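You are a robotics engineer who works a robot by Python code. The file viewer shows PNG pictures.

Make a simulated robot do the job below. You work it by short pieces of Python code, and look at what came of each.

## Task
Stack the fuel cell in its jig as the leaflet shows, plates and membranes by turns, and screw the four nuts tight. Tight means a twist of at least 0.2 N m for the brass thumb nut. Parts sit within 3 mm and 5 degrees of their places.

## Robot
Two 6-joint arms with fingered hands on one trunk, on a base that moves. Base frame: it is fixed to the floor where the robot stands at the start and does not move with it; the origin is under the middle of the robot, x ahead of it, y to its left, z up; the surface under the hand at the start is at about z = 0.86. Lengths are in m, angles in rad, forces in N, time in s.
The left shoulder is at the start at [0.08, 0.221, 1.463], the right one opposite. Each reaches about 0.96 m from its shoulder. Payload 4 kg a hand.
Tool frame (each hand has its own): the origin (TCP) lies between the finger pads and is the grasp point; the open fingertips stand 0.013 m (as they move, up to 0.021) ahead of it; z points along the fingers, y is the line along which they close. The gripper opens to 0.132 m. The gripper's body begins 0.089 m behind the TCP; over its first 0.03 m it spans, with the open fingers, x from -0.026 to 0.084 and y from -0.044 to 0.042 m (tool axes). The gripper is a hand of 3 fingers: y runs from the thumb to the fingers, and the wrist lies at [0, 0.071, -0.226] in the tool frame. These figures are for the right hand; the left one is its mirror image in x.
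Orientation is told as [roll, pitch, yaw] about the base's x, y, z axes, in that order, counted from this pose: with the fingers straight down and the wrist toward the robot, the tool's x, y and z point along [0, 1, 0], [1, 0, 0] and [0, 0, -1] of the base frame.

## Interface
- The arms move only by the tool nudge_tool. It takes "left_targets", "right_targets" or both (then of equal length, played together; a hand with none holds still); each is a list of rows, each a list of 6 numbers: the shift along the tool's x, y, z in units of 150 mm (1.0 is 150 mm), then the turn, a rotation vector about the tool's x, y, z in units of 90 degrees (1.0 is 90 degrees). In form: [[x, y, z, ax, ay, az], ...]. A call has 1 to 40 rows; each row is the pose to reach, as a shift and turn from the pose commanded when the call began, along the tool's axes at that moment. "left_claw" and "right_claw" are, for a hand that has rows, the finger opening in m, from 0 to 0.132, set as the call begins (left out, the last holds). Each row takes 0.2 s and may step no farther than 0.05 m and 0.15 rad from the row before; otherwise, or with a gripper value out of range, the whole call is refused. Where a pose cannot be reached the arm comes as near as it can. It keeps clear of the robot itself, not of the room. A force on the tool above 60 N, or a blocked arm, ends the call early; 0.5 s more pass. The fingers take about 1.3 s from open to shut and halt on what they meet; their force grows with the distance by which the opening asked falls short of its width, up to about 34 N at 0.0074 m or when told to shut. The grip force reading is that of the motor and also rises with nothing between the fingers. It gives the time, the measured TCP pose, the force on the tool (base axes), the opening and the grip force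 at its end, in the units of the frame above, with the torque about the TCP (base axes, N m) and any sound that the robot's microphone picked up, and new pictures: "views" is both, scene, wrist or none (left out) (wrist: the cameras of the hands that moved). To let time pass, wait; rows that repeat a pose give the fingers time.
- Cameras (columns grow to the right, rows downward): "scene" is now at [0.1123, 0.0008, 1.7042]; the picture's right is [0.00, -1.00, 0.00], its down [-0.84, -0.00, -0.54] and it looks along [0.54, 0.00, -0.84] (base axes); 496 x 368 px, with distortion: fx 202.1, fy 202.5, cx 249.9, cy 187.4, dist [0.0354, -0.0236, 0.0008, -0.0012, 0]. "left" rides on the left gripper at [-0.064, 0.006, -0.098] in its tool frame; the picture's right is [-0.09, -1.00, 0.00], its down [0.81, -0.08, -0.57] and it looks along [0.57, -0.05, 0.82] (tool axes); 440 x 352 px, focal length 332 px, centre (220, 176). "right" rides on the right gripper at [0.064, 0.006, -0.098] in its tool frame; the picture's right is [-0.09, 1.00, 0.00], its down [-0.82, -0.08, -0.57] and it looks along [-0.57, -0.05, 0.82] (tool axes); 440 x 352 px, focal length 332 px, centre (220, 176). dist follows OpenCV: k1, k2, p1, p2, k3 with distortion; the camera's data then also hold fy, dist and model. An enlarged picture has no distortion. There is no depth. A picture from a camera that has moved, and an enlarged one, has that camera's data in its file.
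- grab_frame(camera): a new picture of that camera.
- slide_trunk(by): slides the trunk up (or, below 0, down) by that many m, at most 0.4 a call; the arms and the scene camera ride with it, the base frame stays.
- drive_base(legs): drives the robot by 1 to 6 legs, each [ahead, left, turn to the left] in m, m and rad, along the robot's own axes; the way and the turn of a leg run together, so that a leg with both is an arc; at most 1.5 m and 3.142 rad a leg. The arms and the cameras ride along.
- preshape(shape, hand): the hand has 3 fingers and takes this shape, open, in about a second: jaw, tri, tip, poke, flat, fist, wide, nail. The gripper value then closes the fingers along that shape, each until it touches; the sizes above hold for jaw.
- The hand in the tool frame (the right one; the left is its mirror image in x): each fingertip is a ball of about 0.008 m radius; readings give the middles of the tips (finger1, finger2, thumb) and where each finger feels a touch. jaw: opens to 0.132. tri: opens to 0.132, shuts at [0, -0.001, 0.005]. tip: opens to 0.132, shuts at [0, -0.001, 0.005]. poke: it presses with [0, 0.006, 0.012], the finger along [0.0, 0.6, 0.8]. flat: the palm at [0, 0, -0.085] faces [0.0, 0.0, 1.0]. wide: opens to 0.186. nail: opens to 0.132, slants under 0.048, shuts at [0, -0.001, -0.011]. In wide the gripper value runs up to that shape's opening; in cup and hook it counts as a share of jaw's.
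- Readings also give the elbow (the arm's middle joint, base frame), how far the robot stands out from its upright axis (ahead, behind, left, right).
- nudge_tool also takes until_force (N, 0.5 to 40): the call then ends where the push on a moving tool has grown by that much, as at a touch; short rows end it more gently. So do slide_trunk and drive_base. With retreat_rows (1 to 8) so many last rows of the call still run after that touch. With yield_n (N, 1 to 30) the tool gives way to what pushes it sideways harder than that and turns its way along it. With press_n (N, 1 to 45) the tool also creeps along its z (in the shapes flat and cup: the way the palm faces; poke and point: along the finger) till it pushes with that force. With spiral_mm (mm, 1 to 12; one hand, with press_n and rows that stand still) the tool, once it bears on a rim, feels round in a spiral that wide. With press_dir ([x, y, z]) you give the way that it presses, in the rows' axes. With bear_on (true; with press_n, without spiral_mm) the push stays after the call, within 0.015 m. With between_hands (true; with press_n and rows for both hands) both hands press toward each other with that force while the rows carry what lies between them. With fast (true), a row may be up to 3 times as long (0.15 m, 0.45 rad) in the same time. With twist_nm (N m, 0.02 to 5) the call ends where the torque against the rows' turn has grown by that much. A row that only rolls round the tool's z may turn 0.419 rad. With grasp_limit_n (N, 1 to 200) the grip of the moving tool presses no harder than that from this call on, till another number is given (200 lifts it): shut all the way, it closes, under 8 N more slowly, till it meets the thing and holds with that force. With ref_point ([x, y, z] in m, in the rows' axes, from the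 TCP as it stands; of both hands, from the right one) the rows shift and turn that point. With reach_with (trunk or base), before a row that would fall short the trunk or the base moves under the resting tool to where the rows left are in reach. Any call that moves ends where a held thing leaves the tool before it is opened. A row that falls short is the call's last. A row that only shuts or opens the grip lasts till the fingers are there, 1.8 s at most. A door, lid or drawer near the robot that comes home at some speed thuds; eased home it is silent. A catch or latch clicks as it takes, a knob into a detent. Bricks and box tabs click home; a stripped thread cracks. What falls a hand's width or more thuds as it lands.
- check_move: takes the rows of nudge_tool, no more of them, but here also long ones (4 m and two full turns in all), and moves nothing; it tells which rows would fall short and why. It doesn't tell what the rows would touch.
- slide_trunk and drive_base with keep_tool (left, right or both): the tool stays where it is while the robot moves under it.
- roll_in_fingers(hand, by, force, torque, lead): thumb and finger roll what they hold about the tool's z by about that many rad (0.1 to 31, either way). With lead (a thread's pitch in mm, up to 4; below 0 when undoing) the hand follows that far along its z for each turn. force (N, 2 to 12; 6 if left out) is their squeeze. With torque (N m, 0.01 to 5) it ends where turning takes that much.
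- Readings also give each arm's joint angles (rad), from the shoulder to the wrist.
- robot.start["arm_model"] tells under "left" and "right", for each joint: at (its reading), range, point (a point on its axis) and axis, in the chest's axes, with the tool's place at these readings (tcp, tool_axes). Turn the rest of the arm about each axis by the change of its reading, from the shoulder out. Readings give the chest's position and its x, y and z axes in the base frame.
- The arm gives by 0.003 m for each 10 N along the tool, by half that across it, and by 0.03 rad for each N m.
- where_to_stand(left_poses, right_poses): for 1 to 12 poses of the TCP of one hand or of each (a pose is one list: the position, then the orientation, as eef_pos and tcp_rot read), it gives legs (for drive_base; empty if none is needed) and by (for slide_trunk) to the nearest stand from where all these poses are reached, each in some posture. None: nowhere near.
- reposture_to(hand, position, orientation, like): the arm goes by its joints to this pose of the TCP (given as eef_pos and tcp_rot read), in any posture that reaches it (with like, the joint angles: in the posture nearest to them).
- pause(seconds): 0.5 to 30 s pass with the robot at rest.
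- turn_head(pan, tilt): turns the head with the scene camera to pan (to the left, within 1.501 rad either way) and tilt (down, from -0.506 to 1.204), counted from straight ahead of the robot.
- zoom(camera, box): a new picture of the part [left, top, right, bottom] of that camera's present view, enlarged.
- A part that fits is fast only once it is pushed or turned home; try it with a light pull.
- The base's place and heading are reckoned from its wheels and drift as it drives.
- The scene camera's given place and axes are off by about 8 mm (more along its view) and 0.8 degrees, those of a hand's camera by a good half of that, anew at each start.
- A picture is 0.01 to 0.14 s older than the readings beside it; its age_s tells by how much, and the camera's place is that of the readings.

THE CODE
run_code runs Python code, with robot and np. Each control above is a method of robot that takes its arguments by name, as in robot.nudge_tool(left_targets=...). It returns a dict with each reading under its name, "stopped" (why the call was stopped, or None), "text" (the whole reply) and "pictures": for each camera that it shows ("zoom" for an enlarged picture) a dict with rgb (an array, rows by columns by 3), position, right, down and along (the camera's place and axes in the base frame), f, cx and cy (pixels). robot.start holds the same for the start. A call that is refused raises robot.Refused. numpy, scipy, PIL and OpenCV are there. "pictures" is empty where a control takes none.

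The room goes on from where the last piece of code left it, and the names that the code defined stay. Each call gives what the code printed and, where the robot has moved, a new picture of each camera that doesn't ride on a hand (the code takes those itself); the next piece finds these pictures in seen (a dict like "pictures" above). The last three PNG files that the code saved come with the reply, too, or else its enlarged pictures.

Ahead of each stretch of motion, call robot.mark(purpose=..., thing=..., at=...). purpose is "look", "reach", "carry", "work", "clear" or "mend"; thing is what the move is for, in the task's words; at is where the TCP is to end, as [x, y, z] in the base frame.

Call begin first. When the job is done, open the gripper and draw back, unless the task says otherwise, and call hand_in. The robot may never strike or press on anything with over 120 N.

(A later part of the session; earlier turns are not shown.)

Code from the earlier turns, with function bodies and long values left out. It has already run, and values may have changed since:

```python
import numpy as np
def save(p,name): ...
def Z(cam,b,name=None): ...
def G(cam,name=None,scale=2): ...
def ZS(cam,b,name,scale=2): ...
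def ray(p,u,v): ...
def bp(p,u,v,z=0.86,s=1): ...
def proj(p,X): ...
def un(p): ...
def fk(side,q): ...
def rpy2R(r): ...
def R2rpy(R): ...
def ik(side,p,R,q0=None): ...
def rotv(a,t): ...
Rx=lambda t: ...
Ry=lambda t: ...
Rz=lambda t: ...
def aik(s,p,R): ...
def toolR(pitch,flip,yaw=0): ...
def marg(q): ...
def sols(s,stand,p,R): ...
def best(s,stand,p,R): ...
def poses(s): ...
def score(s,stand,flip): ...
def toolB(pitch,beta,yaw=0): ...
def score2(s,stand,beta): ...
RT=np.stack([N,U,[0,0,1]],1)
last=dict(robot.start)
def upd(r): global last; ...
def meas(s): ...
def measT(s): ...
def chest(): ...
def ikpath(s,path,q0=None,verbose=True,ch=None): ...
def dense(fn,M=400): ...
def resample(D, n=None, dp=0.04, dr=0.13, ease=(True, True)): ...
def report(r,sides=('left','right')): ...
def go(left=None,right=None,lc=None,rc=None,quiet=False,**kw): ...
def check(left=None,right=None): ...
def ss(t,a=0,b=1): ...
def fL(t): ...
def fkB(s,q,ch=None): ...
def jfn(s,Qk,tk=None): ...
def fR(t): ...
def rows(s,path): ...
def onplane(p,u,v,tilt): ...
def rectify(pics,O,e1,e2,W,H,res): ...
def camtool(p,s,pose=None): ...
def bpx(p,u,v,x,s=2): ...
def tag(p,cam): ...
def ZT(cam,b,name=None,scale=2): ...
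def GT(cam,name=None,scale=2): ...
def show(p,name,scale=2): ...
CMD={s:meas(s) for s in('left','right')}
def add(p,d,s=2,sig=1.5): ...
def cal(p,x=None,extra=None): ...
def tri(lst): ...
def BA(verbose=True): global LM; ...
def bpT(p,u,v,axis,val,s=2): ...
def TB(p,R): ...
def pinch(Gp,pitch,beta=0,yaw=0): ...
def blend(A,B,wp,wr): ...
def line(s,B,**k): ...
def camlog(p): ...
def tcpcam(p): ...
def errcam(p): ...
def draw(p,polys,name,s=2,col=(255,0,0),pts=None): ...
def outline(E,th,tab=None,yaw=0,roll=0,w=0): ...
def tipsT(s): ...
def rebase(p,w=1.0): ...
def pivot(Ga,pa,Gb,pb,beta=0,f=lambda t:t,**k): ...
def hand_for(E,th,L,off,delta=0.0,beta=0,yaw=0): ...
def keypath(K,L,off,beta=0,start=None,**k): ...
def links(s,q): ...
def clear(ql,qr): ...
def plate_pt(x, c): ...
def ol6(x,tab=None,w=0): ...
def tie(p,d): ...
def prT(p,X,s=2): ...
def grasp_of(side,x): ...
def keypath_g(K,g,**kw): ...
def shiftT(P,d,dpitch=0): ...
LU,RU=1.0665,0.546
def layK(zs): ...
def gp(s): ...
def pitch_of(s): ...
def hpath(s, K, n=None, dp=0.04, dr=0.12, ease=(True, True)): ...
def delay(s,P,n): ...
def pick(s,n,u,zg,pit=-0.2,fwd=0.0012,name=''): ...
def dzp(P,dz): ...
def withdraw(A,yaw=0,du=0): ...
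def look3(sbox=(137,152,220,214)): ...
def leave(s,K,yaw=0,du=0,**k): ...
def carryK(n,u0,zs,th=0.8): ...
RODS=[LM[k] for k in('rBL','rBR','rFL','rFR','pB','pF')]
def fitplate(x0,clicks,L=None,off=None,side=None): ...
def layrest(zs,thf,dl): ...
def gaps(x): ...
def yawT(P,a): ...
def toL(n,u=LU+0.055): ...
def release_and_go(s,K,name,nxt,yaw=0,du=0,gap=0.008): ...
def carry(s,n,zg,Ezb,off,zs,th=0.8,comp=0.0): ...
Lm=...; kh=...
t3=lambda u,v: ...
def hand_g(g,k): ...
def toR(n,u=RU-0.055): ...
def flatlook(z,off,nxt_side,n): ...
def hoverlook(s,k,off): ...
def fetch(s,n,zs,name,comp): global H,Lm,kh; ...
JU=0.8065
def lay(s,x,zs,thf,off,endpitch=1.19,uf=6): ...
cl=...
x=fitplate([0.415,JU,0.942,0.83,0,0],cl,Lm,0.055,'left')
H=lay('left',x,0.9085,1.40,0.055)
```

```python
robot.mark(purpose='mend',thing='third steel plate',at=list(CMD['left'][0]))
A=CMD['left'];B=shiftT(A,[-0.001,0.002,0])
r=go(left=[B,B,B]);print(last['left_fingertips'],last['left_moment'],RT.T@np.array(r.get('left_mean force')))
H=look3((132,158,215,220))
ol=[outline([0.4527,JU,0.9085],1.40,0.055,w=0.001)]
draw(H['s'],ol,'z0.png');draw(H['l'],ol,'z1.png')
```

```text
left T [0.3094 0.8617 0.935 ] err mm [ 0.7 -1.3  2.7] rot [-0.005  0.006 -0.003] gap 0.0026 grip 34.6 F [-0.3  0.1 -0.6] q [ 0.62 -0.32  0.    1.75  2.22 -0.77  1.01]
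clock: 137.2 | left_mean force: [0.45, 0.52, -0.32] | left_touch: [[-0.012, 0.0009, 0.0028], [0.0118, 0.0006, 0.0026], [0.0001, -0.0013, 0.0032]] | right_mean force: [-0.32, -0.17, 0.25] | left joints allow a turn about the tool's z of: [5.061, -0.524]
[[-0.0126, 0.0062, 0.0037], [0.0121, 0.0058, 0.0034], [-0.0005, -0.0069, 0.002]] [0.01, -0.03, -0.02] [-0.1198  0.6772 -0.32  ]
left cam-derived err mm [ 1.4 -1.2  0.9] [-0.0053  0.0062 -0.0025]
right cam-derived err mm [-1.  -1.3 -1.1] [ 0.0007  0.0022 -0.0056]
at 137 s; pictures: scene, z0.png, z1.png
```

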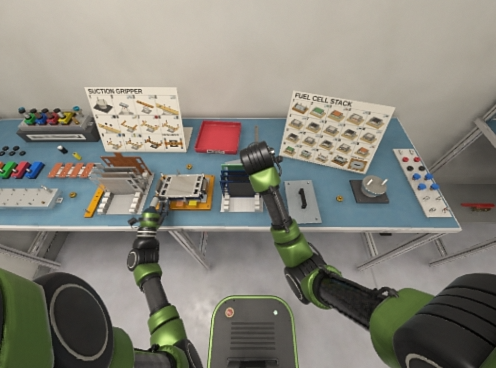

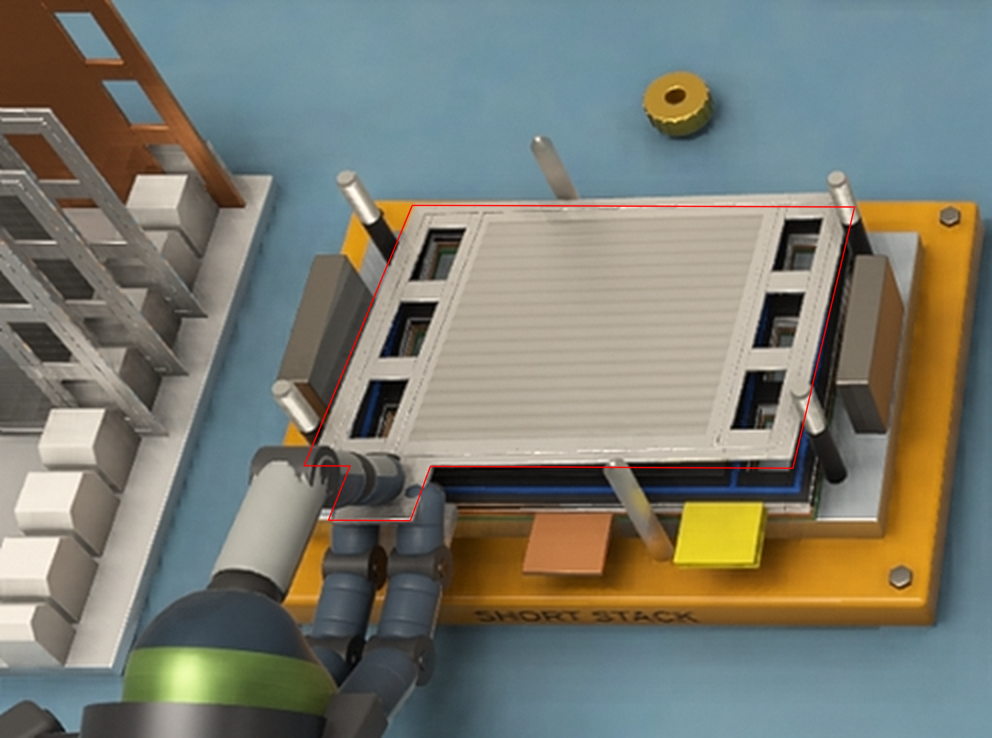

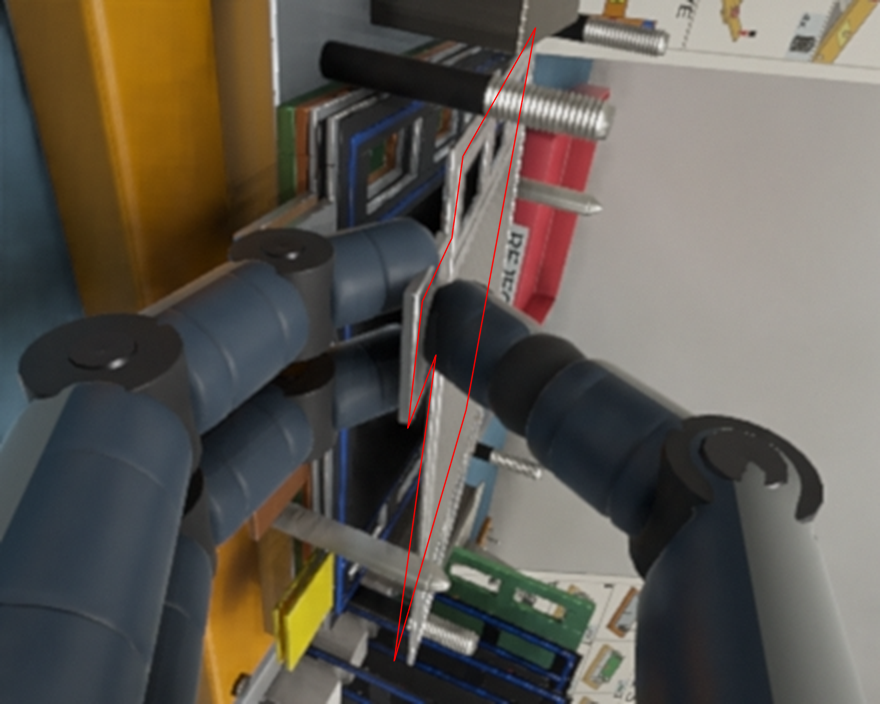

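```python
if release_and_go('left',toL(0.3745),'third steel plate','fourth steel plate'):
    H=flatlook(0.9095,0.055,'right',0.3630)
```

```text
left rows 17 min margins [0.88 0.77 9.   0.47 0.63 0.6  0.52] max step [0.1  0.14 0.   0.16 0.22 0.09 0.25] end [ 0.78  0.61  0.    1.45  0.58 -1.4   2.45]
every row is in reach
left fingertips at the last pose, as now bent (base frame): [[1.111, 0.429, 1.037], [1.092, 0.414, 1.037], [1.109, 0.412, 1.042]]
left T [0.3094 0.8619 0.935 ] err mm [ 0.7 -1.2  2.7] rot [-0.006  0.006 -0.001] gap 0.0071 grip 0.0 F [ 0.2 -0.1 -0.6] q [ 0.62 -0.32  0.    1.75  2.22 -0.77  1.02]
clock: 138.2 | left_mean force: [-0.21, -0.12, -0.51] | left_touch: [-, [0.0114, 0.0018, 0.0033], -] | right_mean force: [0.35, -0.2, -0.13] | left joints allow a turn about the tool's z of: [5.061, -0.524]
left T [0.372  1.12   1.0408] err mm [-0.1 -1.5 -1.6] rot [-0.004  0.002 -0.003] gap 0.0087 grip 0.0 F [-0.  -0.2  0.1] q [ 0.79  0.6   0.    1.48  0.59 -1.42  2.46]
clock: 142.1 | left joints allow a turn about the tool's z of: [1.222, -0.524]
left cam-derived err mm [0.2 0.1 0. ] [-0.0032  0.0024 -0.0033]
right cam-derived err mm [-0.9 -0.8 -1.1] [ 0.0003  0.0021 -0.0055]
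at 142 s; pictures: scene, z0.png, z1.png, z2.png
```

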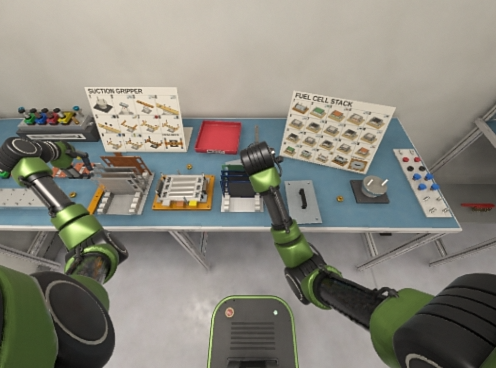

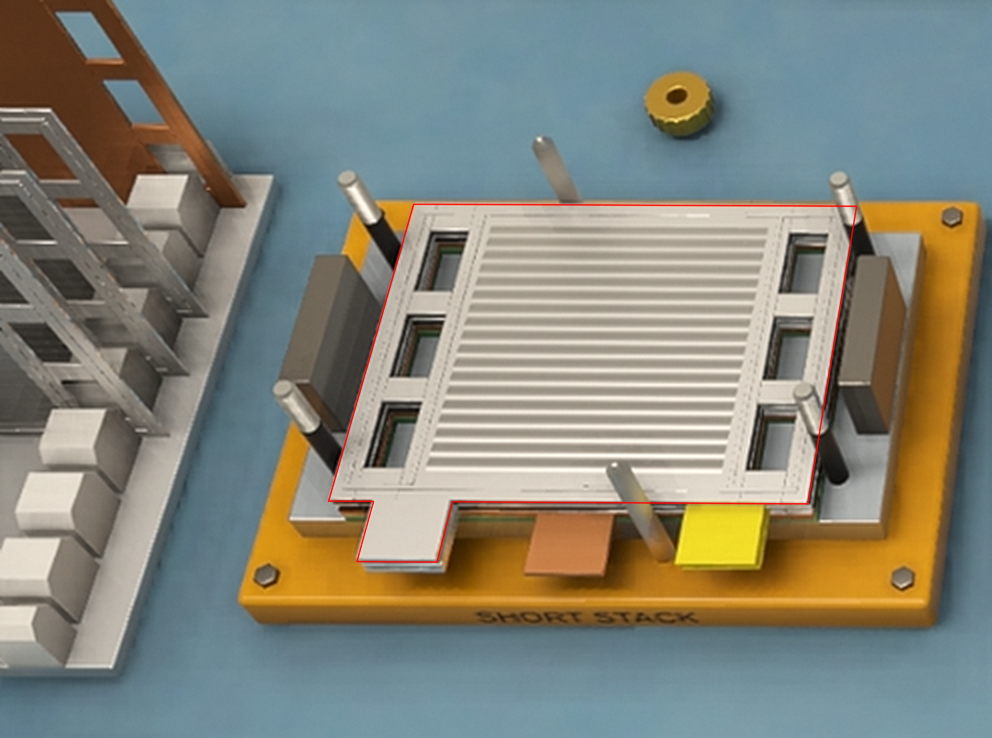

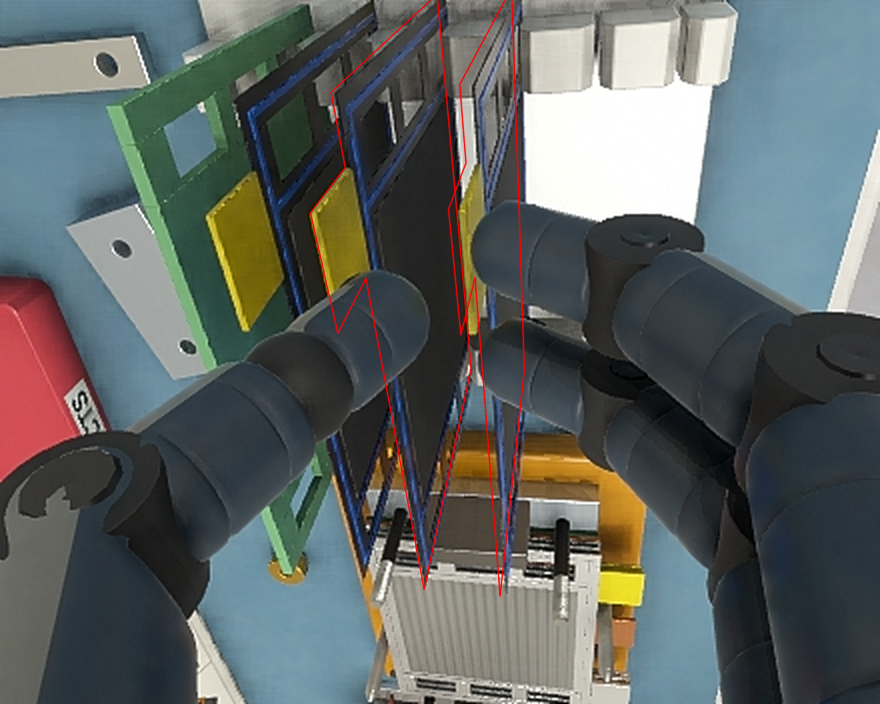

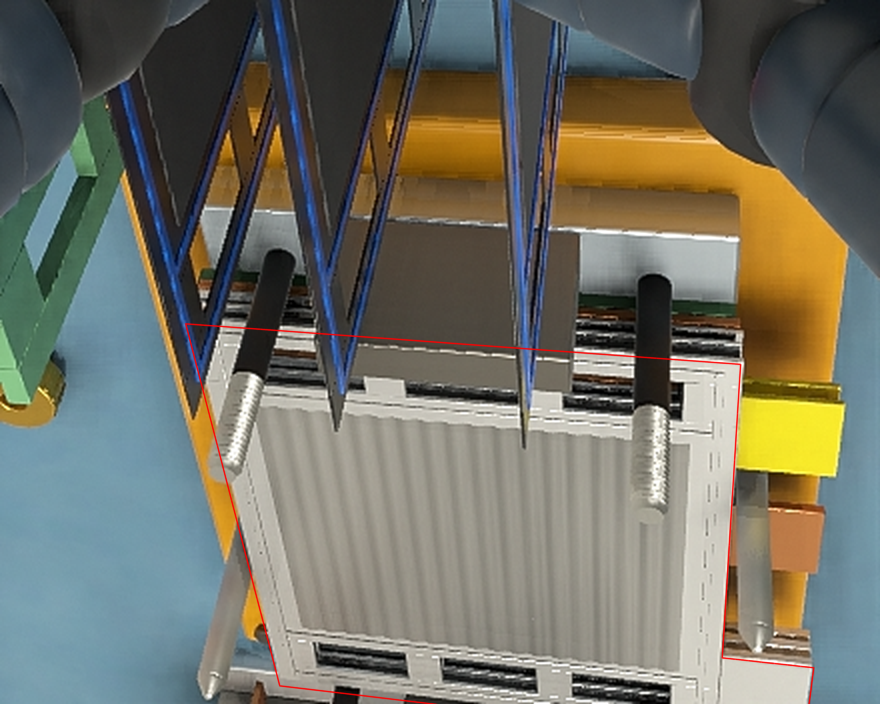

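```python
a=[bpT(H['r'],u,v,2,1.022) for u,v in[(463,207),(473,334)]];print(a)
def fetch(s,n,zs,name,comp,nE=None,w=0.8,du=0):
    global H,kh,Lm
    off=0.055 if s=='left' else -0.055;u0=LU if s=='left' else RU;Ezb=0.867 if s=='left' else 0.868
    rebase(H[s[0]],w)
    if not pick(s,n,u0+off+du,Ezb+0.1425,pit=-0.17,fwd=0.0008,name=name): return
    P,kh,Lm=carry(s,nE or n,Ezb+0.1425,Ezb,off+du,zs,comp=comp)
    Q=ikpath(s,P);o='right' if s=='left' else 'left'
    print('arm clearance',min(clear(*((q,last[o+'_joint angles']) if s=='left' else (last[o+'_joint angles'],q))) for q in Q));r=check(**{s:P})
    if 'short' in r['text']: return
    r=go(**{s:P});print(last[s+'_fingertips'],last[s+'_moment'])
    H=hoverlook(s,kh,off)
def carryK(n,u0,zs,th=0.8):
    sg=np.sign(u0-JU);e=0.412 if sg>0 else 0.407
    return [[n,u0,0.882,0.014,0.014],[n-0.008,u0,0.905,0.06,0.03],[n-0.011,u0,0.935,0.17,0.03],[n-0.006,u0-sg*0.03,0.975,0.38,0.02],[min(max(n+0.015,0.37),0.405),JU+sg*0.10,0.985,0.66,0],
      [e-0.002,JU+sg*0.018,0.98,th-0.02,0],[e,JU,0.962,th,0],[e,JU,max(0.938,zs+0.025),th,0]]
nn=np.mean([p[0] for p in a]);assert abs(nn-0.362)<0.004
fetch('right',nn,0.9103,'third membrane',-0.012,nE=0.362,w=1.0)
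```

```text
[array([0.3602, 0.4767, 1.022 ]), array([0.3603, 0.5049, 1.022 ])]
right T [0.3585 0.4916 1.0151] err mm [0.3 0.6 0.2] rot [-0.001  0.003  0.005] gap 0.0073 grip 0.0 F [ 1.  -0.5 -0.7] q [-0.51  0.26  0.    1.94 -0.38 -1.41 -2.73]
clock: 143.7 | right joints allow a turn about the tool's z of: [1.222, -0.175]
right cam-derived err mm [1.1 0.6 0.2] [-0.0009  0.0028  0.0053]
right T [0.3589 0.4917 1.0153] err mm [-0.1  0.7  0.4] rot [-0.001  0.005  0.005] gap 0.0001 grip 34.6 F [-1.3 -0.3  0. ] q [-0.5   0.26  0.    1.94 -0.38 -1.42 -2.73]
clock: 144.7 | right_touch: [[0.0118, 0.0019, 0.005], [-0.011, 0.0019, 0.0049], [0.0002, 0.0002, 0.0018]] | right joints allow a turn about the tool's z of: [1.222, -0.175]
[[0.012, 0.0074, 0.0054], [-0.0126, 0.0071, 0.0041], [0.0007, -0.0057, 0.003]]
right rows 17 min margins [0.74 1.37 9.   0.36 1.5  0.37 0.22] max step [0.1  0.05 0.   0.13 0.13 0.08 0.11] end [-1.12  0.4   0.    1.47 -1.36 -1.16 -1.93]
arm clearance 0.1437614346581238
every row is in reach
right fingertips at the last pose, as now bent (base frame): [[0.763, 0.235, 1.032], [0.781, 0.251, 1.033], [0.777, 0.237, 1.043]]
right T [0.3009 0.7525 1.0407] err mm [-0.3  1.1  0.6] rot [-0.003 -0.     0.006] gap 0.0 grip 34.5 F [ 0.5  0.3 -0.7] q [-1.13  0.39  0.    1.5  -1.35 -1.18 -1.95]
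clock: 148.7 | right_touch: [[0.0107, 0.0017, 0.0043], [-0.0104, 0.0017, 0.0038], [0.0006, -0.0001, 0.0029]] | right joints allow a turn about the tool's z of: [1.396, -0.698]
[[0.012, 0.0074, 0.0054], [-0.0117, 0.0062, 0.0047], [0.0003, -0.0052, 0.0024]] [0.03, 0.02, 0.02]
left cam-derived err mm [ 0.  -1.2 -0.3] [-0.0001  0.0016 -0.003 ]
right cam-derived err mm [-1.1 -0.4  1.1] [-0.0024  0.0028  0.0063]
scene {'rBL': (301, 272), 'rBR': (794, 273), 'rFL': (237, 482), 'rFR': (759, 485), 'pB': (494, 233), 'pF': (570, 557)}
own {'rBL': (410, 396), 'rBR': (347, -15), 'rFL': (557, 486), 'rFR': (569, -3), 'pB': (372, 263), 'pF': (649, 237)}
other {'rBL': (702, 420), 'rBR': (610, 874), 'rFL': (201, 475), 'rFR': (225, 931), 'pB': (768, 559), 'pF': (99, 779)}
at 149 s; pictures: scene, z0.png, z1.png, z2.png
```

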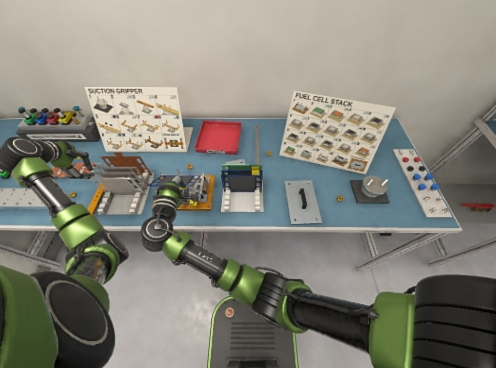

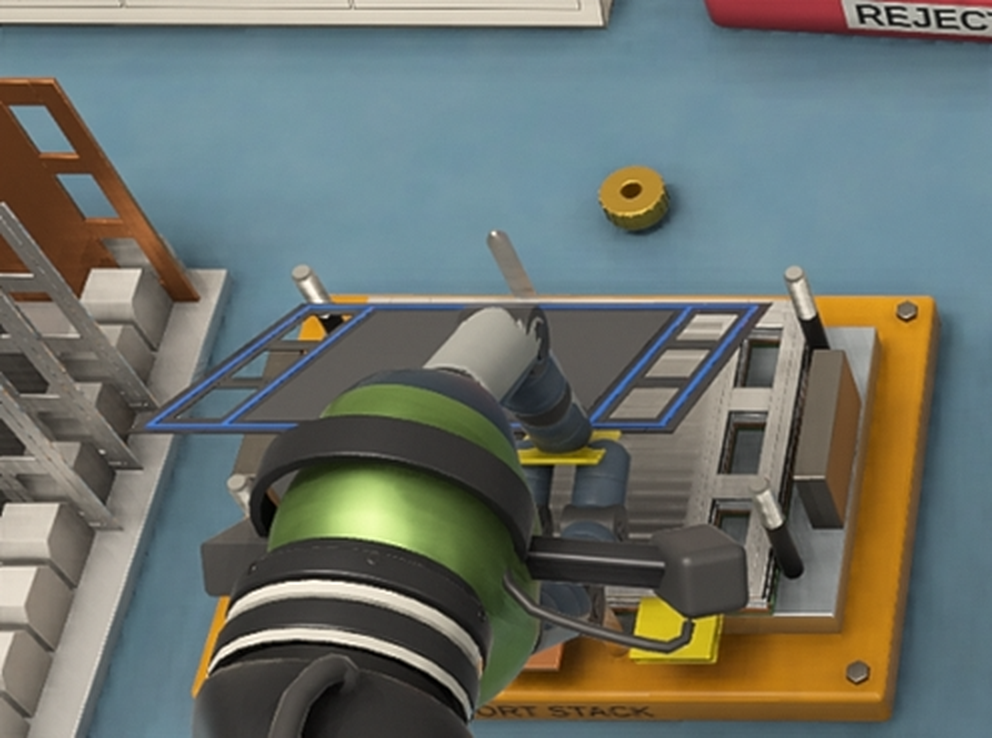

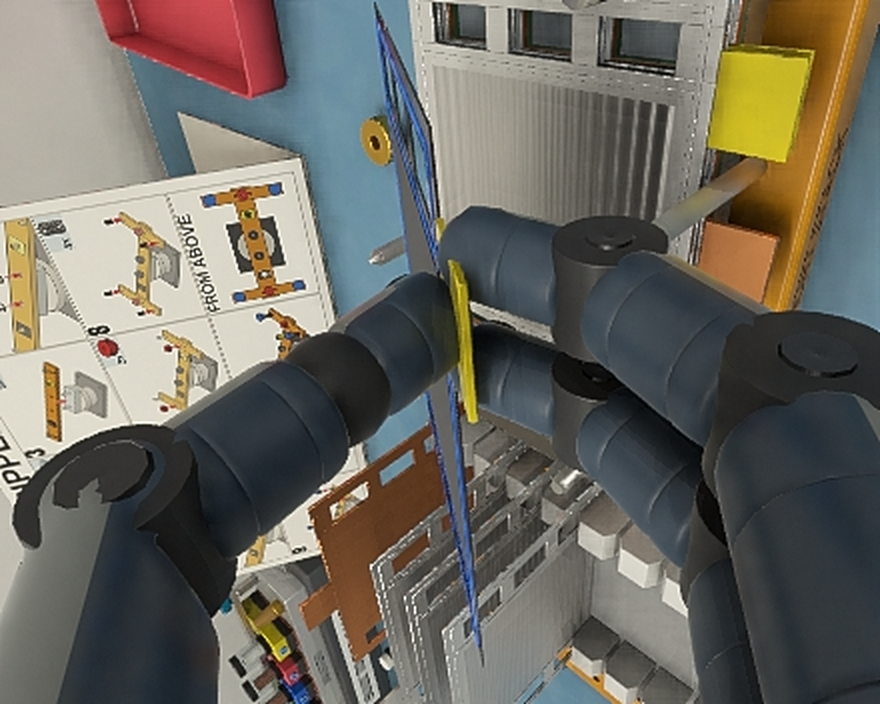

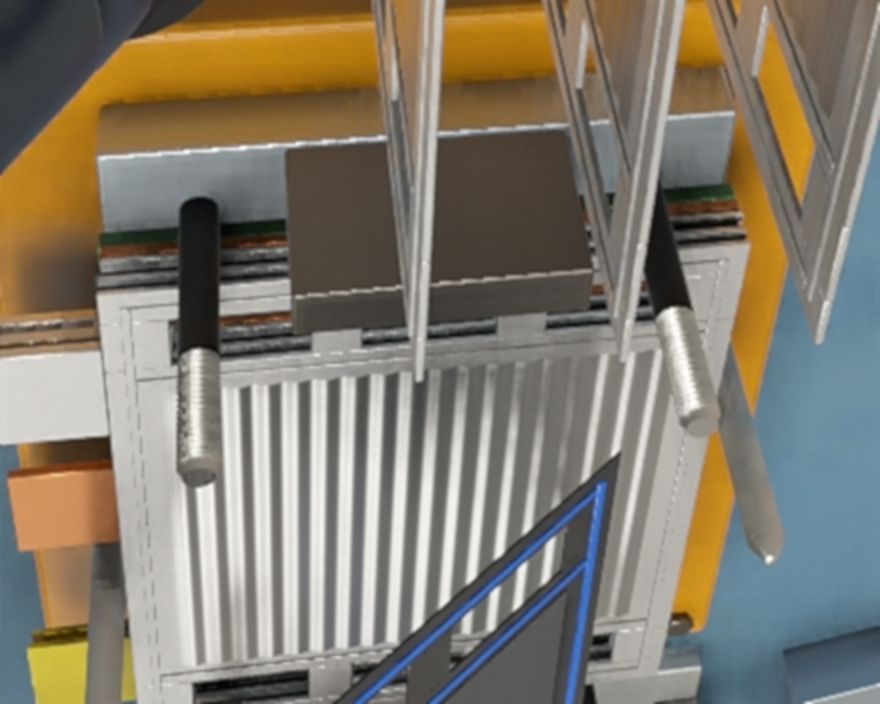

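```python
tie(H['s'],dict(rBR=(794,273),rFR=(758,484),rBL=(301,272),pB=(494,233),rFL=(237,482)))
tie(H['o'],dict(rBL=(700,424),rFL=(198,477),pB=(769,561)))
tie(H['r'],dict(pB=(370,261)))
cl=[(H['s'],(0,-.085,0),(773,303)),(H['s'],(0,.085,0),(298,302)),(H['s'],(0,-.085,.13),(674,433)),(H['s'],(0,.085,.13),(129,432)),(H['s'],(0,-.069,.154),(598,461)),(H['r'],(0,-.085,0),(375,2)),(H['r'],(0,.085,.13),(483,666)),(H['r'],(0,-.041,.154),(473,422)),(H['o'],(0,.085,0),(621,451))]
x=fitplate([0.42,JU,0.955,0.95,0,0],cl,Lm,-0.055,'right')
def layA(s,x,zs,thf,off,endpitch=1.19):
    global LS
    g=grasp_of(s,x)
    rel=-pitch_of(s)-x[3];dl=thf+rel-endpitch
    th0=x[3];e0=min(max(x[0]+0.002,0.414),0.424);t3_=min(th0+0.12,max(th0+0.02,1.0));tm=max(1.08,t3_+0.03)
    Ka=[[*x[:4],0,x[4],x[5]],[e0,JU,max(zs+0.014,x[2]-0.02),th0+0.08*(t3_-th0),0],[0.438,JU,zs+0.005,th0+0.35*(t3_-th0),0],[0.451,JU,zs+0.0005,t3_,0.0],[0.4517,JU,zs,tm,max(0,dl*(tm-t3_)/(thf-t3_))]]
    Kb=[Ka[-1],[0.4527,JU,zs,thf,dl]]
    Pa=keypath_g(Ka,g,dp=0.014,dr=0.05);Pb=keypath_g(Kb,g,dp=0.012,dr=0.05)
    ikpath(s,Pa+Pb);r=check(**{s:Pa+Pb})
    if 'short' in r['text']: return H
    r=go(**{s:Pa});LS=dict(s=s,g=g,Kb=Kb,off=off,zs=zs,thf=thf)
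    H2=look3((128,152,211,214) if s=='left' else (136,152,219,214))
    ol=[outline(Ka[-1][:3],tm,off)]
    draw(H2['s'],ol,'z0.png',pts=RODS);show(H2['s'],'z1.png');draw(H2[s[0]],ol,'z2.png',pts=RODS)
    print([tuple(np.round(prT(H2['s'],P),1).tolist()) for P in ol[0]]);print({k:tuple(np.round(prT(H2['s'],LM[k]),1).tolist()) for k in('rBL','rBR','rFL','rFR','pB','pF')})
    return H2
def layB(du=0,dn=0,dyaw=0,uf=6):
    s=LS['s'];Kb=np.array([np.r_[k,np.zeros(7-len(k))] for k in LS['Kb']]);Pb=keypath_g(Kb,LS['g'],dp=0.012,dr=0.05)
    Pb=[yawT(shiftT(P,np.array([dn,du,0])*w),dyaw*w) for P,w in zip(Pb,[0.8]+[1]*40)]
    r=go(**{s:Pb},until_force=uf)
    print(last[s+'_fingertips'],last[s+'_moment'])
    H2=look3((132,158,215,220))
    ol=[outline([0.4527,JU,LS['zs']],LS['thf'],LS['off'],w=0.0008)]
    draw(H2['s'],ol,'z0.png');draw(H2[s[0]],ol,'z1.png')
    return H2
if abs(x[1]-JU)<0.009 and abs(x[3]-0.9)<0.12: H=layA('right',x,0.9103,1.40,-0.055)
```

```text
scene landmark offsets [[-0.1, 0.3], [-0.5, -0.9], [0.2, 0.2], [-0.3, 0.2], [-0.2, 0.1]]
left landmark offsets [[-2.4, 4.0], [-3.2, 2.2], [0.7, 2.4]]
right landmark offsets [[-2.1, -1.7]]
fit E [0.419  0.8071 0.9538] th,yaw,roll [ 0.9444  0.0014 -0.0032] res [-0.5  0.7  2.8  0.8 -1.2  0.7 -4.   0.4 -0.5  1.4 -1.7  2.8 -1.3 -3.2 -0.8 -3.9 -0.6  0.7]
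 side offsets mm: rear edge 0.6, front edge 0.7
 grip [ 0.0005 -0.0557  0.1414] rel rot (plate axes) [ 0.013  0.144 -0.004]
right rows 15 min margins [0.72 1.54 9.   0.82 0.84 0.72 1.09] max step [0.01 0.02 0.   0.08 0.08 0.04 0.08] end [-1.15  0.43  0.    0.85 -2.02 -1.28 -1.14]
every row is in reach
right fingertips at the last pose, as now bent (base frame): [[0.769, 0.226, 0.928], [0.788, 0.241, 0.929], [0.779, 0.232, 0.941]]
right T [0.3211 0.7523 0.9804] err mm [-2.2  1.6  0.7] rot [-0.     0.001  0.008] gap 0.0 grip 34.0 F [ 0.  -0.1  0.6] q [-1.12  0.38  0.    1.26 -1.59 -1.1  -1.62]
clock: 150.9 | right_touch: [[0.0111, 0.0023, 0.0041], [-0.011, 0.002, 0.0054], [-0.0009, 0.0002, 0.0034]] | right joints allow a turn about the tool's z of: [5.061, -0.873]
left cam-derived err mm [-0.  -1.3 -0.3] [-0.0001  0.0015 -0.003 ]
right cam-derived err mm [-1.9  1.1  0.9] [-0.0015  0.0039  0.0058]
[(809.3, 278.7), (365.6, 276.6), (222.5, 444.6), (597.2, 446.7), (576.2, 483.1), (661.8, 483.6), (680.6, 447.2), (728.3, 447.4), (809.3, 278.7)]
{'rBL': (300.8, 248.1), 'rBR': (793.3, 248.9), 'rFL': (237.2, 457.8), 'rFR': (757.8, 460.8), 'pB': (493.9, 209.1), 'pF': (569.4, 533.2)}
at 151 s; pictures: scene, z0.png, z1.png, z2.png
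```

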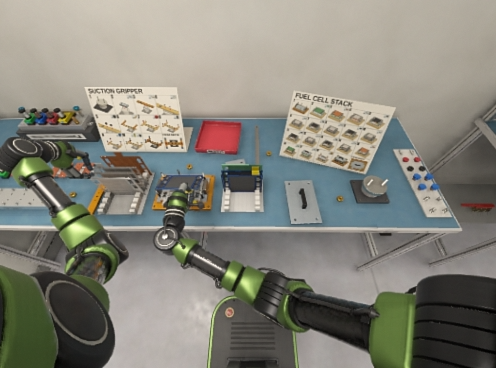

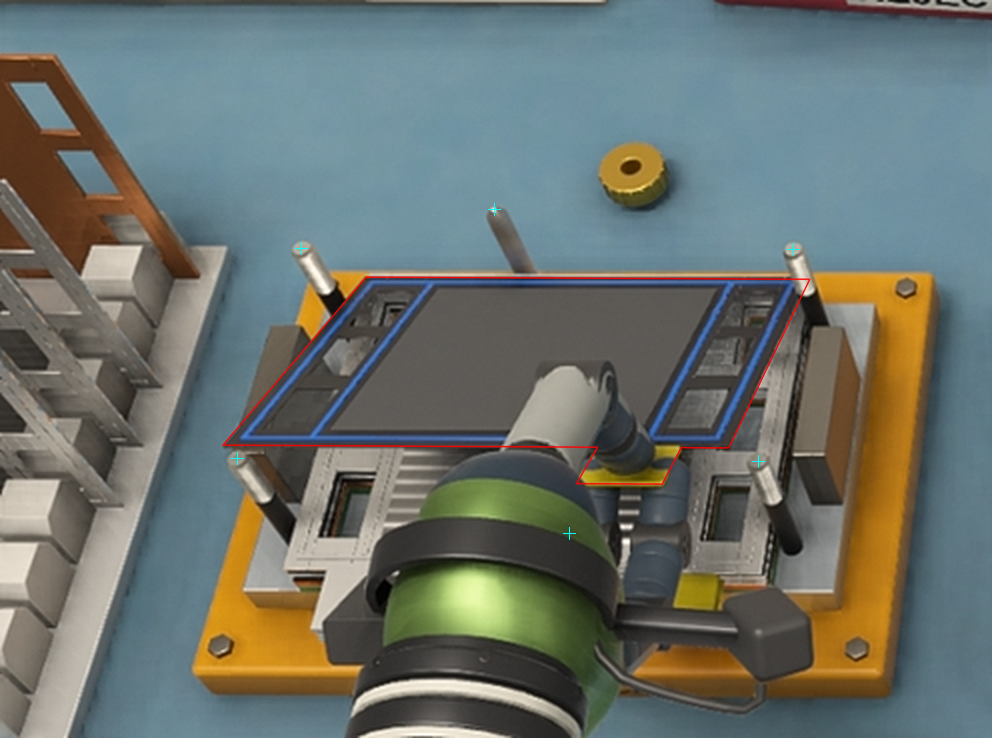

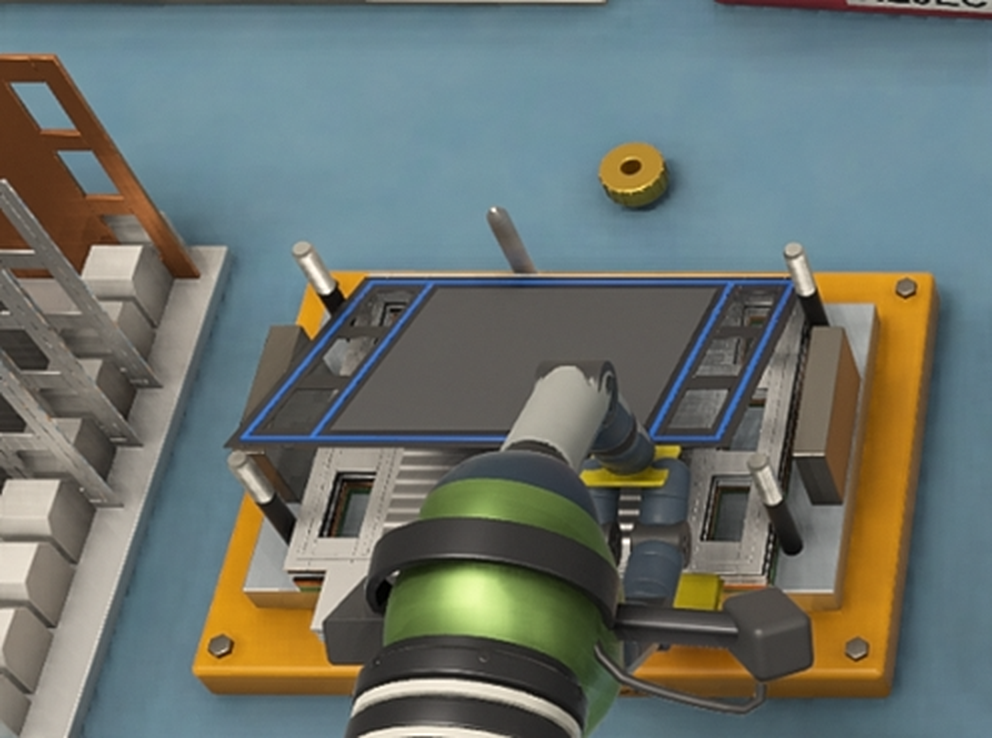

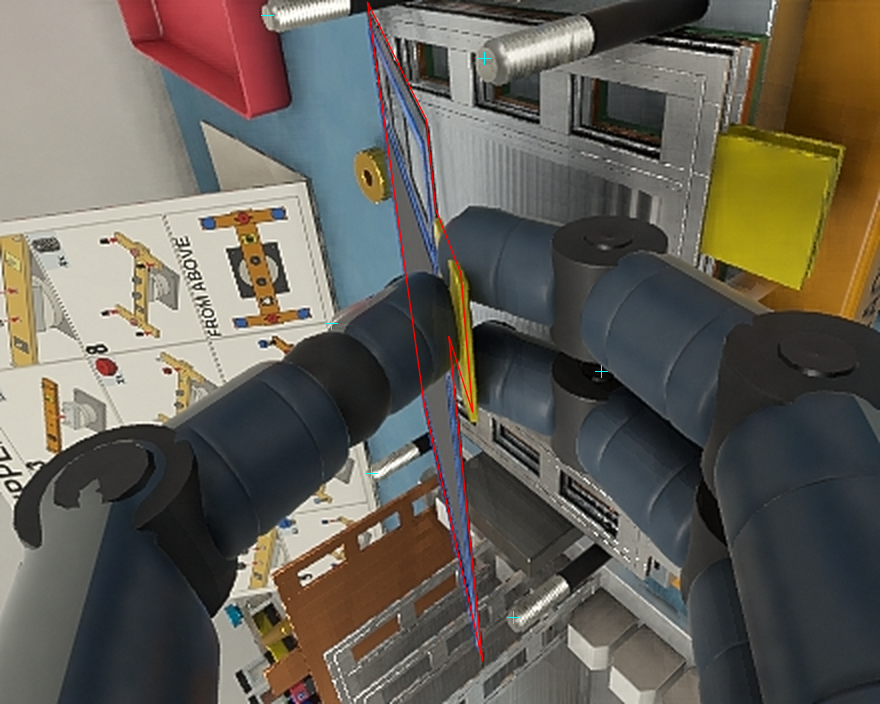

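```python
H=layB(du=0.0002,dn=0.0003)
```

```text
right T [0.3085 0.7498 0.9365] err mm [-0.8 -1.1  0.5] rot [-0.002 -0.004  0.005] gap 0.0 grip 34.1 F [0.  0.2 0.8] q [-1.16  0.42  0.    0.89 -2.01 -1.28 -1.17]
clock: 153.4 | right_touch: [[0.0114, 0.0018, 0.0024], [-0.0112, 0.0016, 0.0029], [-0.0005, 0.0002, 0.0031]] | right joints allow a turn about the tool's z of: [4.712, -1.047]
[[0.011, 0.0071, 0.0039], [-0.0118, 0.0063, 0.0045], [0.0003, -0.0052, 0.0024]] [-0.05, -0.02, -0.05]
left cam-derived err mm [-0.  -1.3 -0.2] [-0.0001  0.0013 -0.003 ]
right cam-derived err mm [-0.7 -0.9 -0.3] [-0.0016  0.0003  0.0035]
at 153 s; pictures: scene, z0.png, z1.png
```

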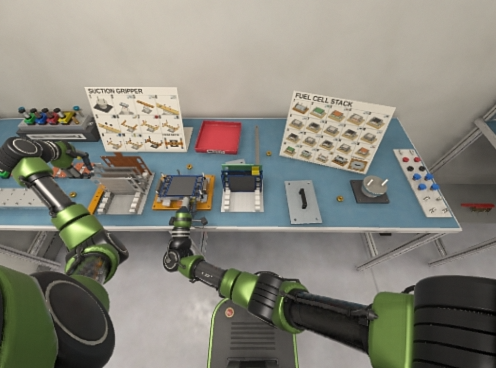

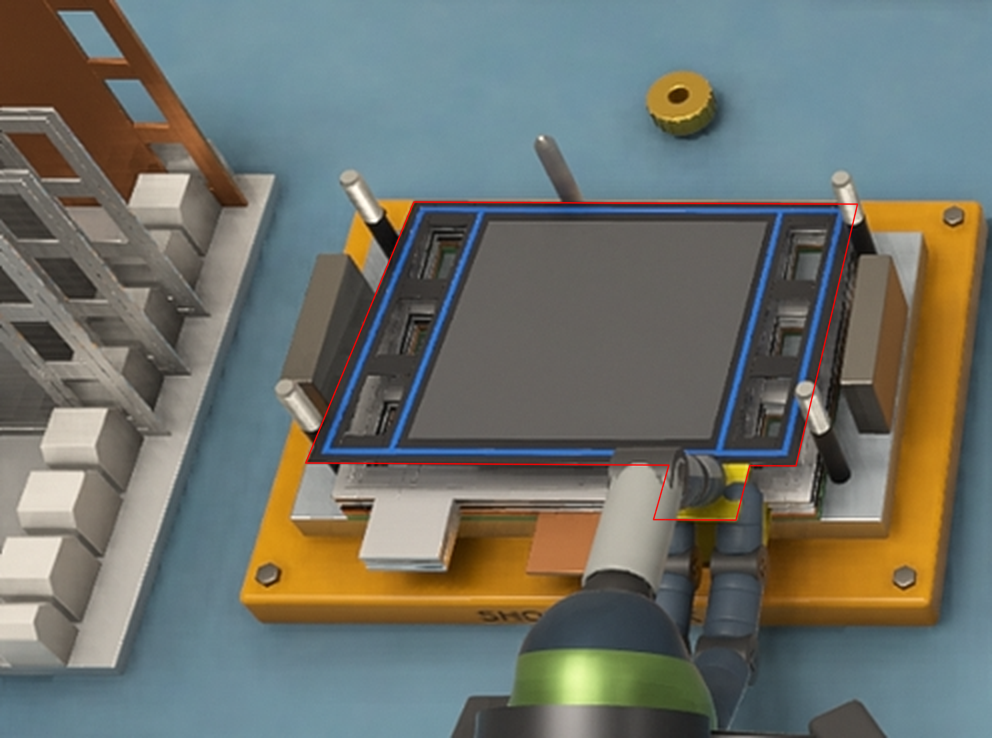

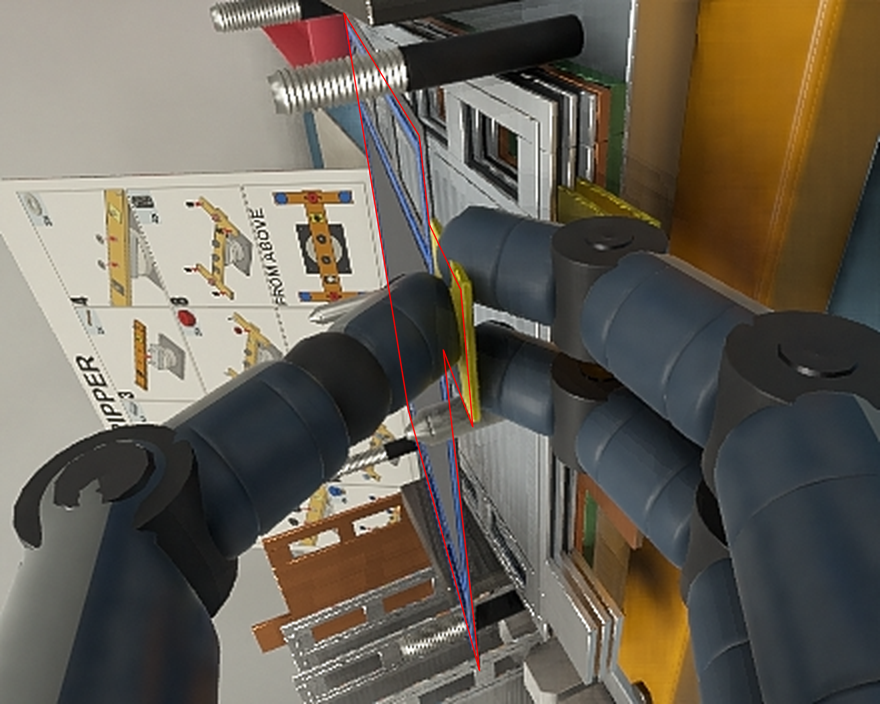

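```python
if release_and_go('right',toR(0.3895),'third membrane','fourth membrane'):
    H=flatlook(0.911,-0.055,'left',0.3745)
```

```text
right rows 16 min margins [0.66 1.2  9.   0.5  0.85 0.58 0.23] max step [0.13 0.11 0.   0.25 0.21 0.08 0.23] end [-0.47  0.36  0.    1.87 -0.36 -1.43 -2.77]
every row is in reach
right fingertips at the last pose, as now bent (base frame): [[0.612, 0.007, 1.039], [0.631, 0.022, 1.039], [0.629, 0.006, 1.043]]
right T [0.3087 0.7497 0.9365] err mm [-0.7 -1.2  0.5] rot [-0.002 -0.001  0.005] gap 0.0078 grip 0.1 F [-0.1 -0.7  0.7] q [-1.16  0.42  0.    0.89 -2.   -1.28 -1.17]
clock: 154.8 | left_mean force: [0.06, 0.16, 0.05] | right_mean force: [-0.22, -0.19, -0.02] | right joints allow a turn about the tool's z of: [4.712, -1.047]
right T [0.3877 0.4913 1.0446] err mm [0.7 0.3 1.2] rot [-0.002  0.003  0.005] gap 0.0084 grip 0.1 F [0.4 0.  0.1] q [-0.48  0.36  0.    1.89 -0.36 -1.45 -2.78]
clock: 158.5 | right joints allow a turn about the tool's z of: [1.222, -0.175]
left cam-derived err mm [-0.1 -1.3 -0.3] [-0.0001  0.0012 -0.0029]
right cam-derived err mm [ 1.3 -0.1  0.7] [-0.0024  0.0019  0.004 ]
at 159 s; pictures: scene, z0.png, z1.png, z2.png
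```

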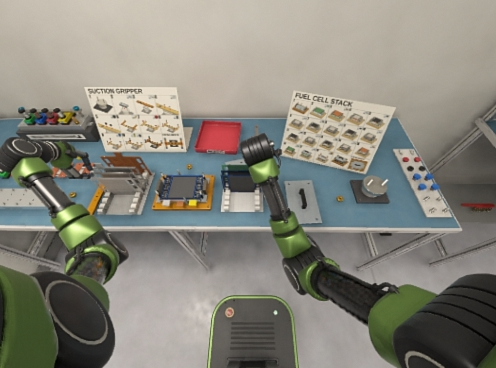

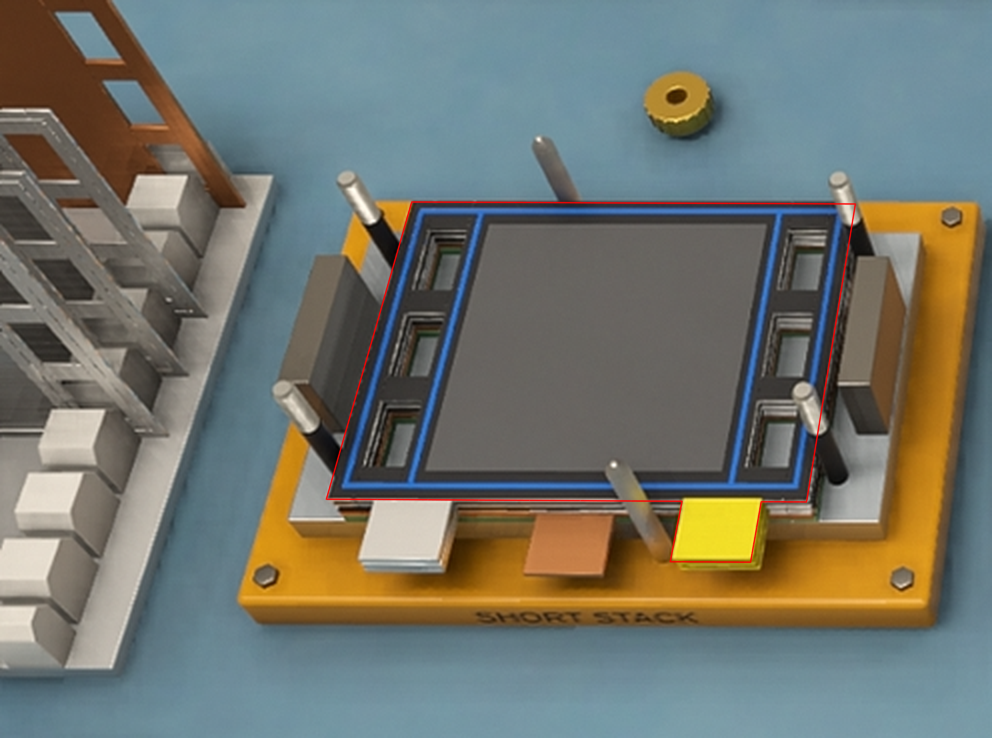

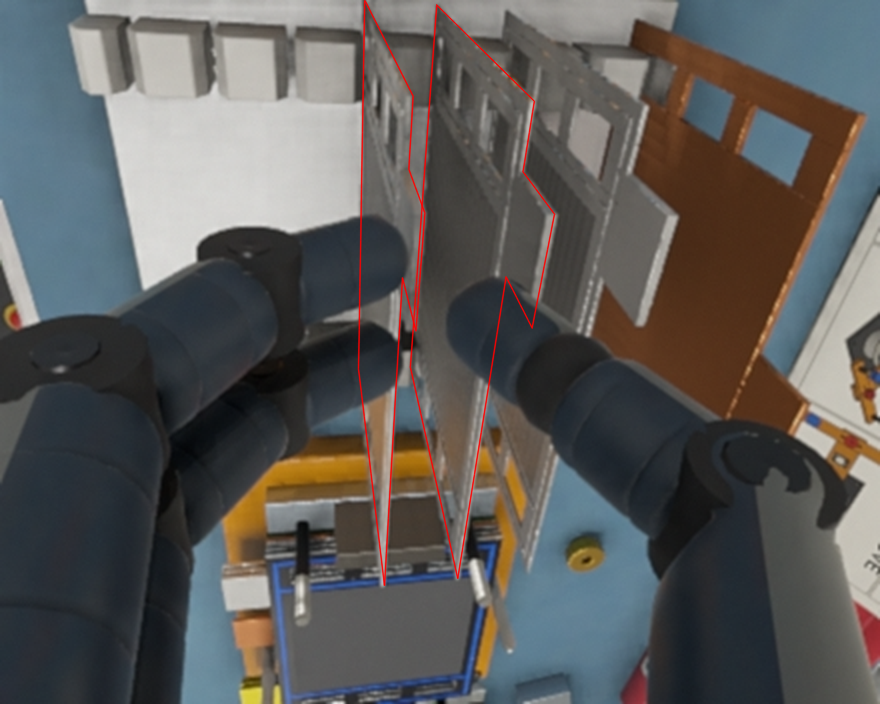

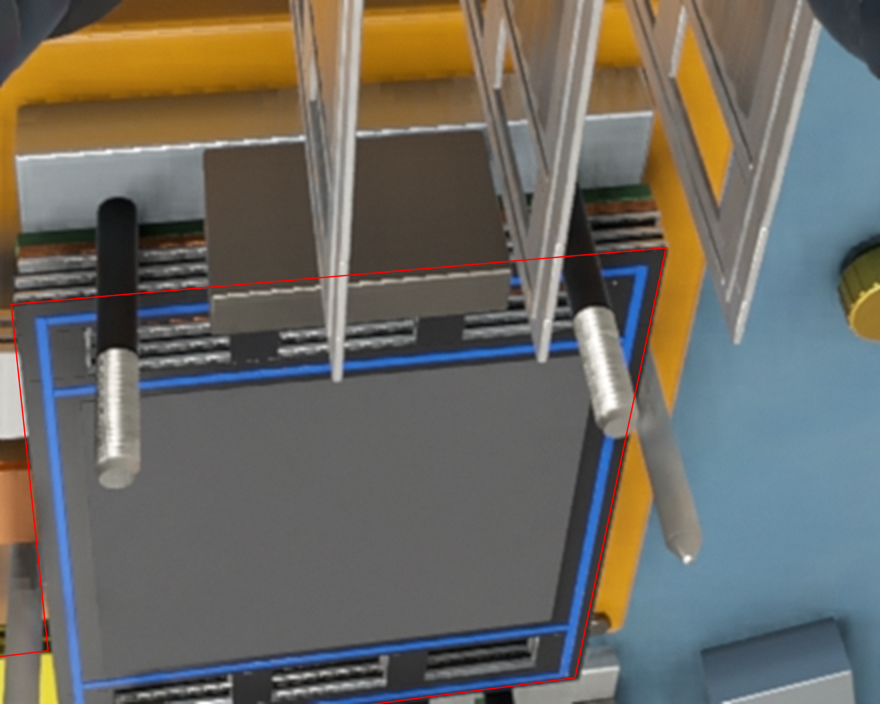

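```python
fetch('left',0.3741,0.9122,'fourth steel plate',0.04,w=0.6)
```

```text
left T [0.3714 1.1206 1.0141] err mm [-0.7 -0.9  0.2] rot [-0.     0.001  0.007] gap 0.0087 grip 0.1 F [-0.2 -0.4  0. ] q [ 0.79  0.57  0.    1.44  0.59 -1.36  2.43]
clock: 160.2 | left joints allow a turn about the tool's z of: [1.222, -0.524]
left cam-derived err mm [-0.6  1.1  0.4] [-0.0022  0.0019  0.0054]
left T [0.3735 1.1212 1.0145] err mm [ 0.6 -0.3  0.6] rot [-0.002  0.006  0.004] gap 0.0007 grip 34.1 F [-0.9 -0.5  0.2] q [ 0.78  0.58  0.    1.44  0.58 -1.36  2.43]
clock: 161.8 | left_touch: [[-0.0113, 0.0012, 0.0054], [0.0121, 0.0012, 0.0055], [0.0, -0.0024, 0.0019]] | left joints allow a turn about the tool's z of: [1.222, -0.524]
[[-0.0126, 0.0061, 0.004], [0.0127, 0.0059, 0.0053], [0.0003, -0.0064, 0.0032]]
left rows 17 min margins [0.98 0.91 9.   0.25 1.91 0.46 0.45] max step [0.07 0.11 0.   0.13 0.09 0.12 0.08] end [ 0.58 -0.24  0.    2.25  0.95 -0.78  2.34]
arm clearance 0.38809142831273163
every row is in reach
left fingertips at the last pose, as now bent (base frame): [[0.871, 0.313, 1.033], [0.853, 0.298, 1.033], [0.867, 0.299, 1.044]]
left T [0.3071 0.8623 1.0409] err mm [0.9 0.6 0.8] rot [-0.001  0.002  0.004] gap 0.0011 grip 34.1 F [-0.3  0.5  0.3] q [ 0.58 -0.24  0.    2.26  0.94 -0.79  2.35]
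clock: 166.1 | left_touch: [[-0.0107, 0.0011, 0.0036], [0.0124, 0.0013, 0.0044], [0.0004, -0.0015, 0.0033]] | left joints allow a turn about the tool's z of: [1.745, -0.349]
[[-0.0126, 0.0061, 0.004], [0.0127, 0.0059, 0.0053], [0.0002, -0.0065, 0.0017]] [0.05, 0.01, -0.01]
left cam-derived err mm [1.5 0.5 0.4] [-0.0008  0.001   0.004 ]
right cam-derived err mm [ 0.9 -0.7  2.1] [-0.003   0.0012  0.0055]
scene {'rBL': (392, 272), 'rBR': (885, 273), 'rFL': (328, 482), 'rFR': (849, 485), 'pB': (585, 233), 'pF': (661, 557)}
own {'rBL': (512, -4), 'rBR': (458, 398), 'rFL': (291, 19), 'rFR': (311, 489), 'pB': (511, 156), 'pF': (234, 392)}
other {'rBL': (258, 886), 'rBR': (181, 439), 'rFL': (650, 943), 'rFR': (704, 489), 'pB': (134, 705), 'pF': (814, 654)}
at 166 s; pictures: scene, z0.png, z1.png, z2.png
```

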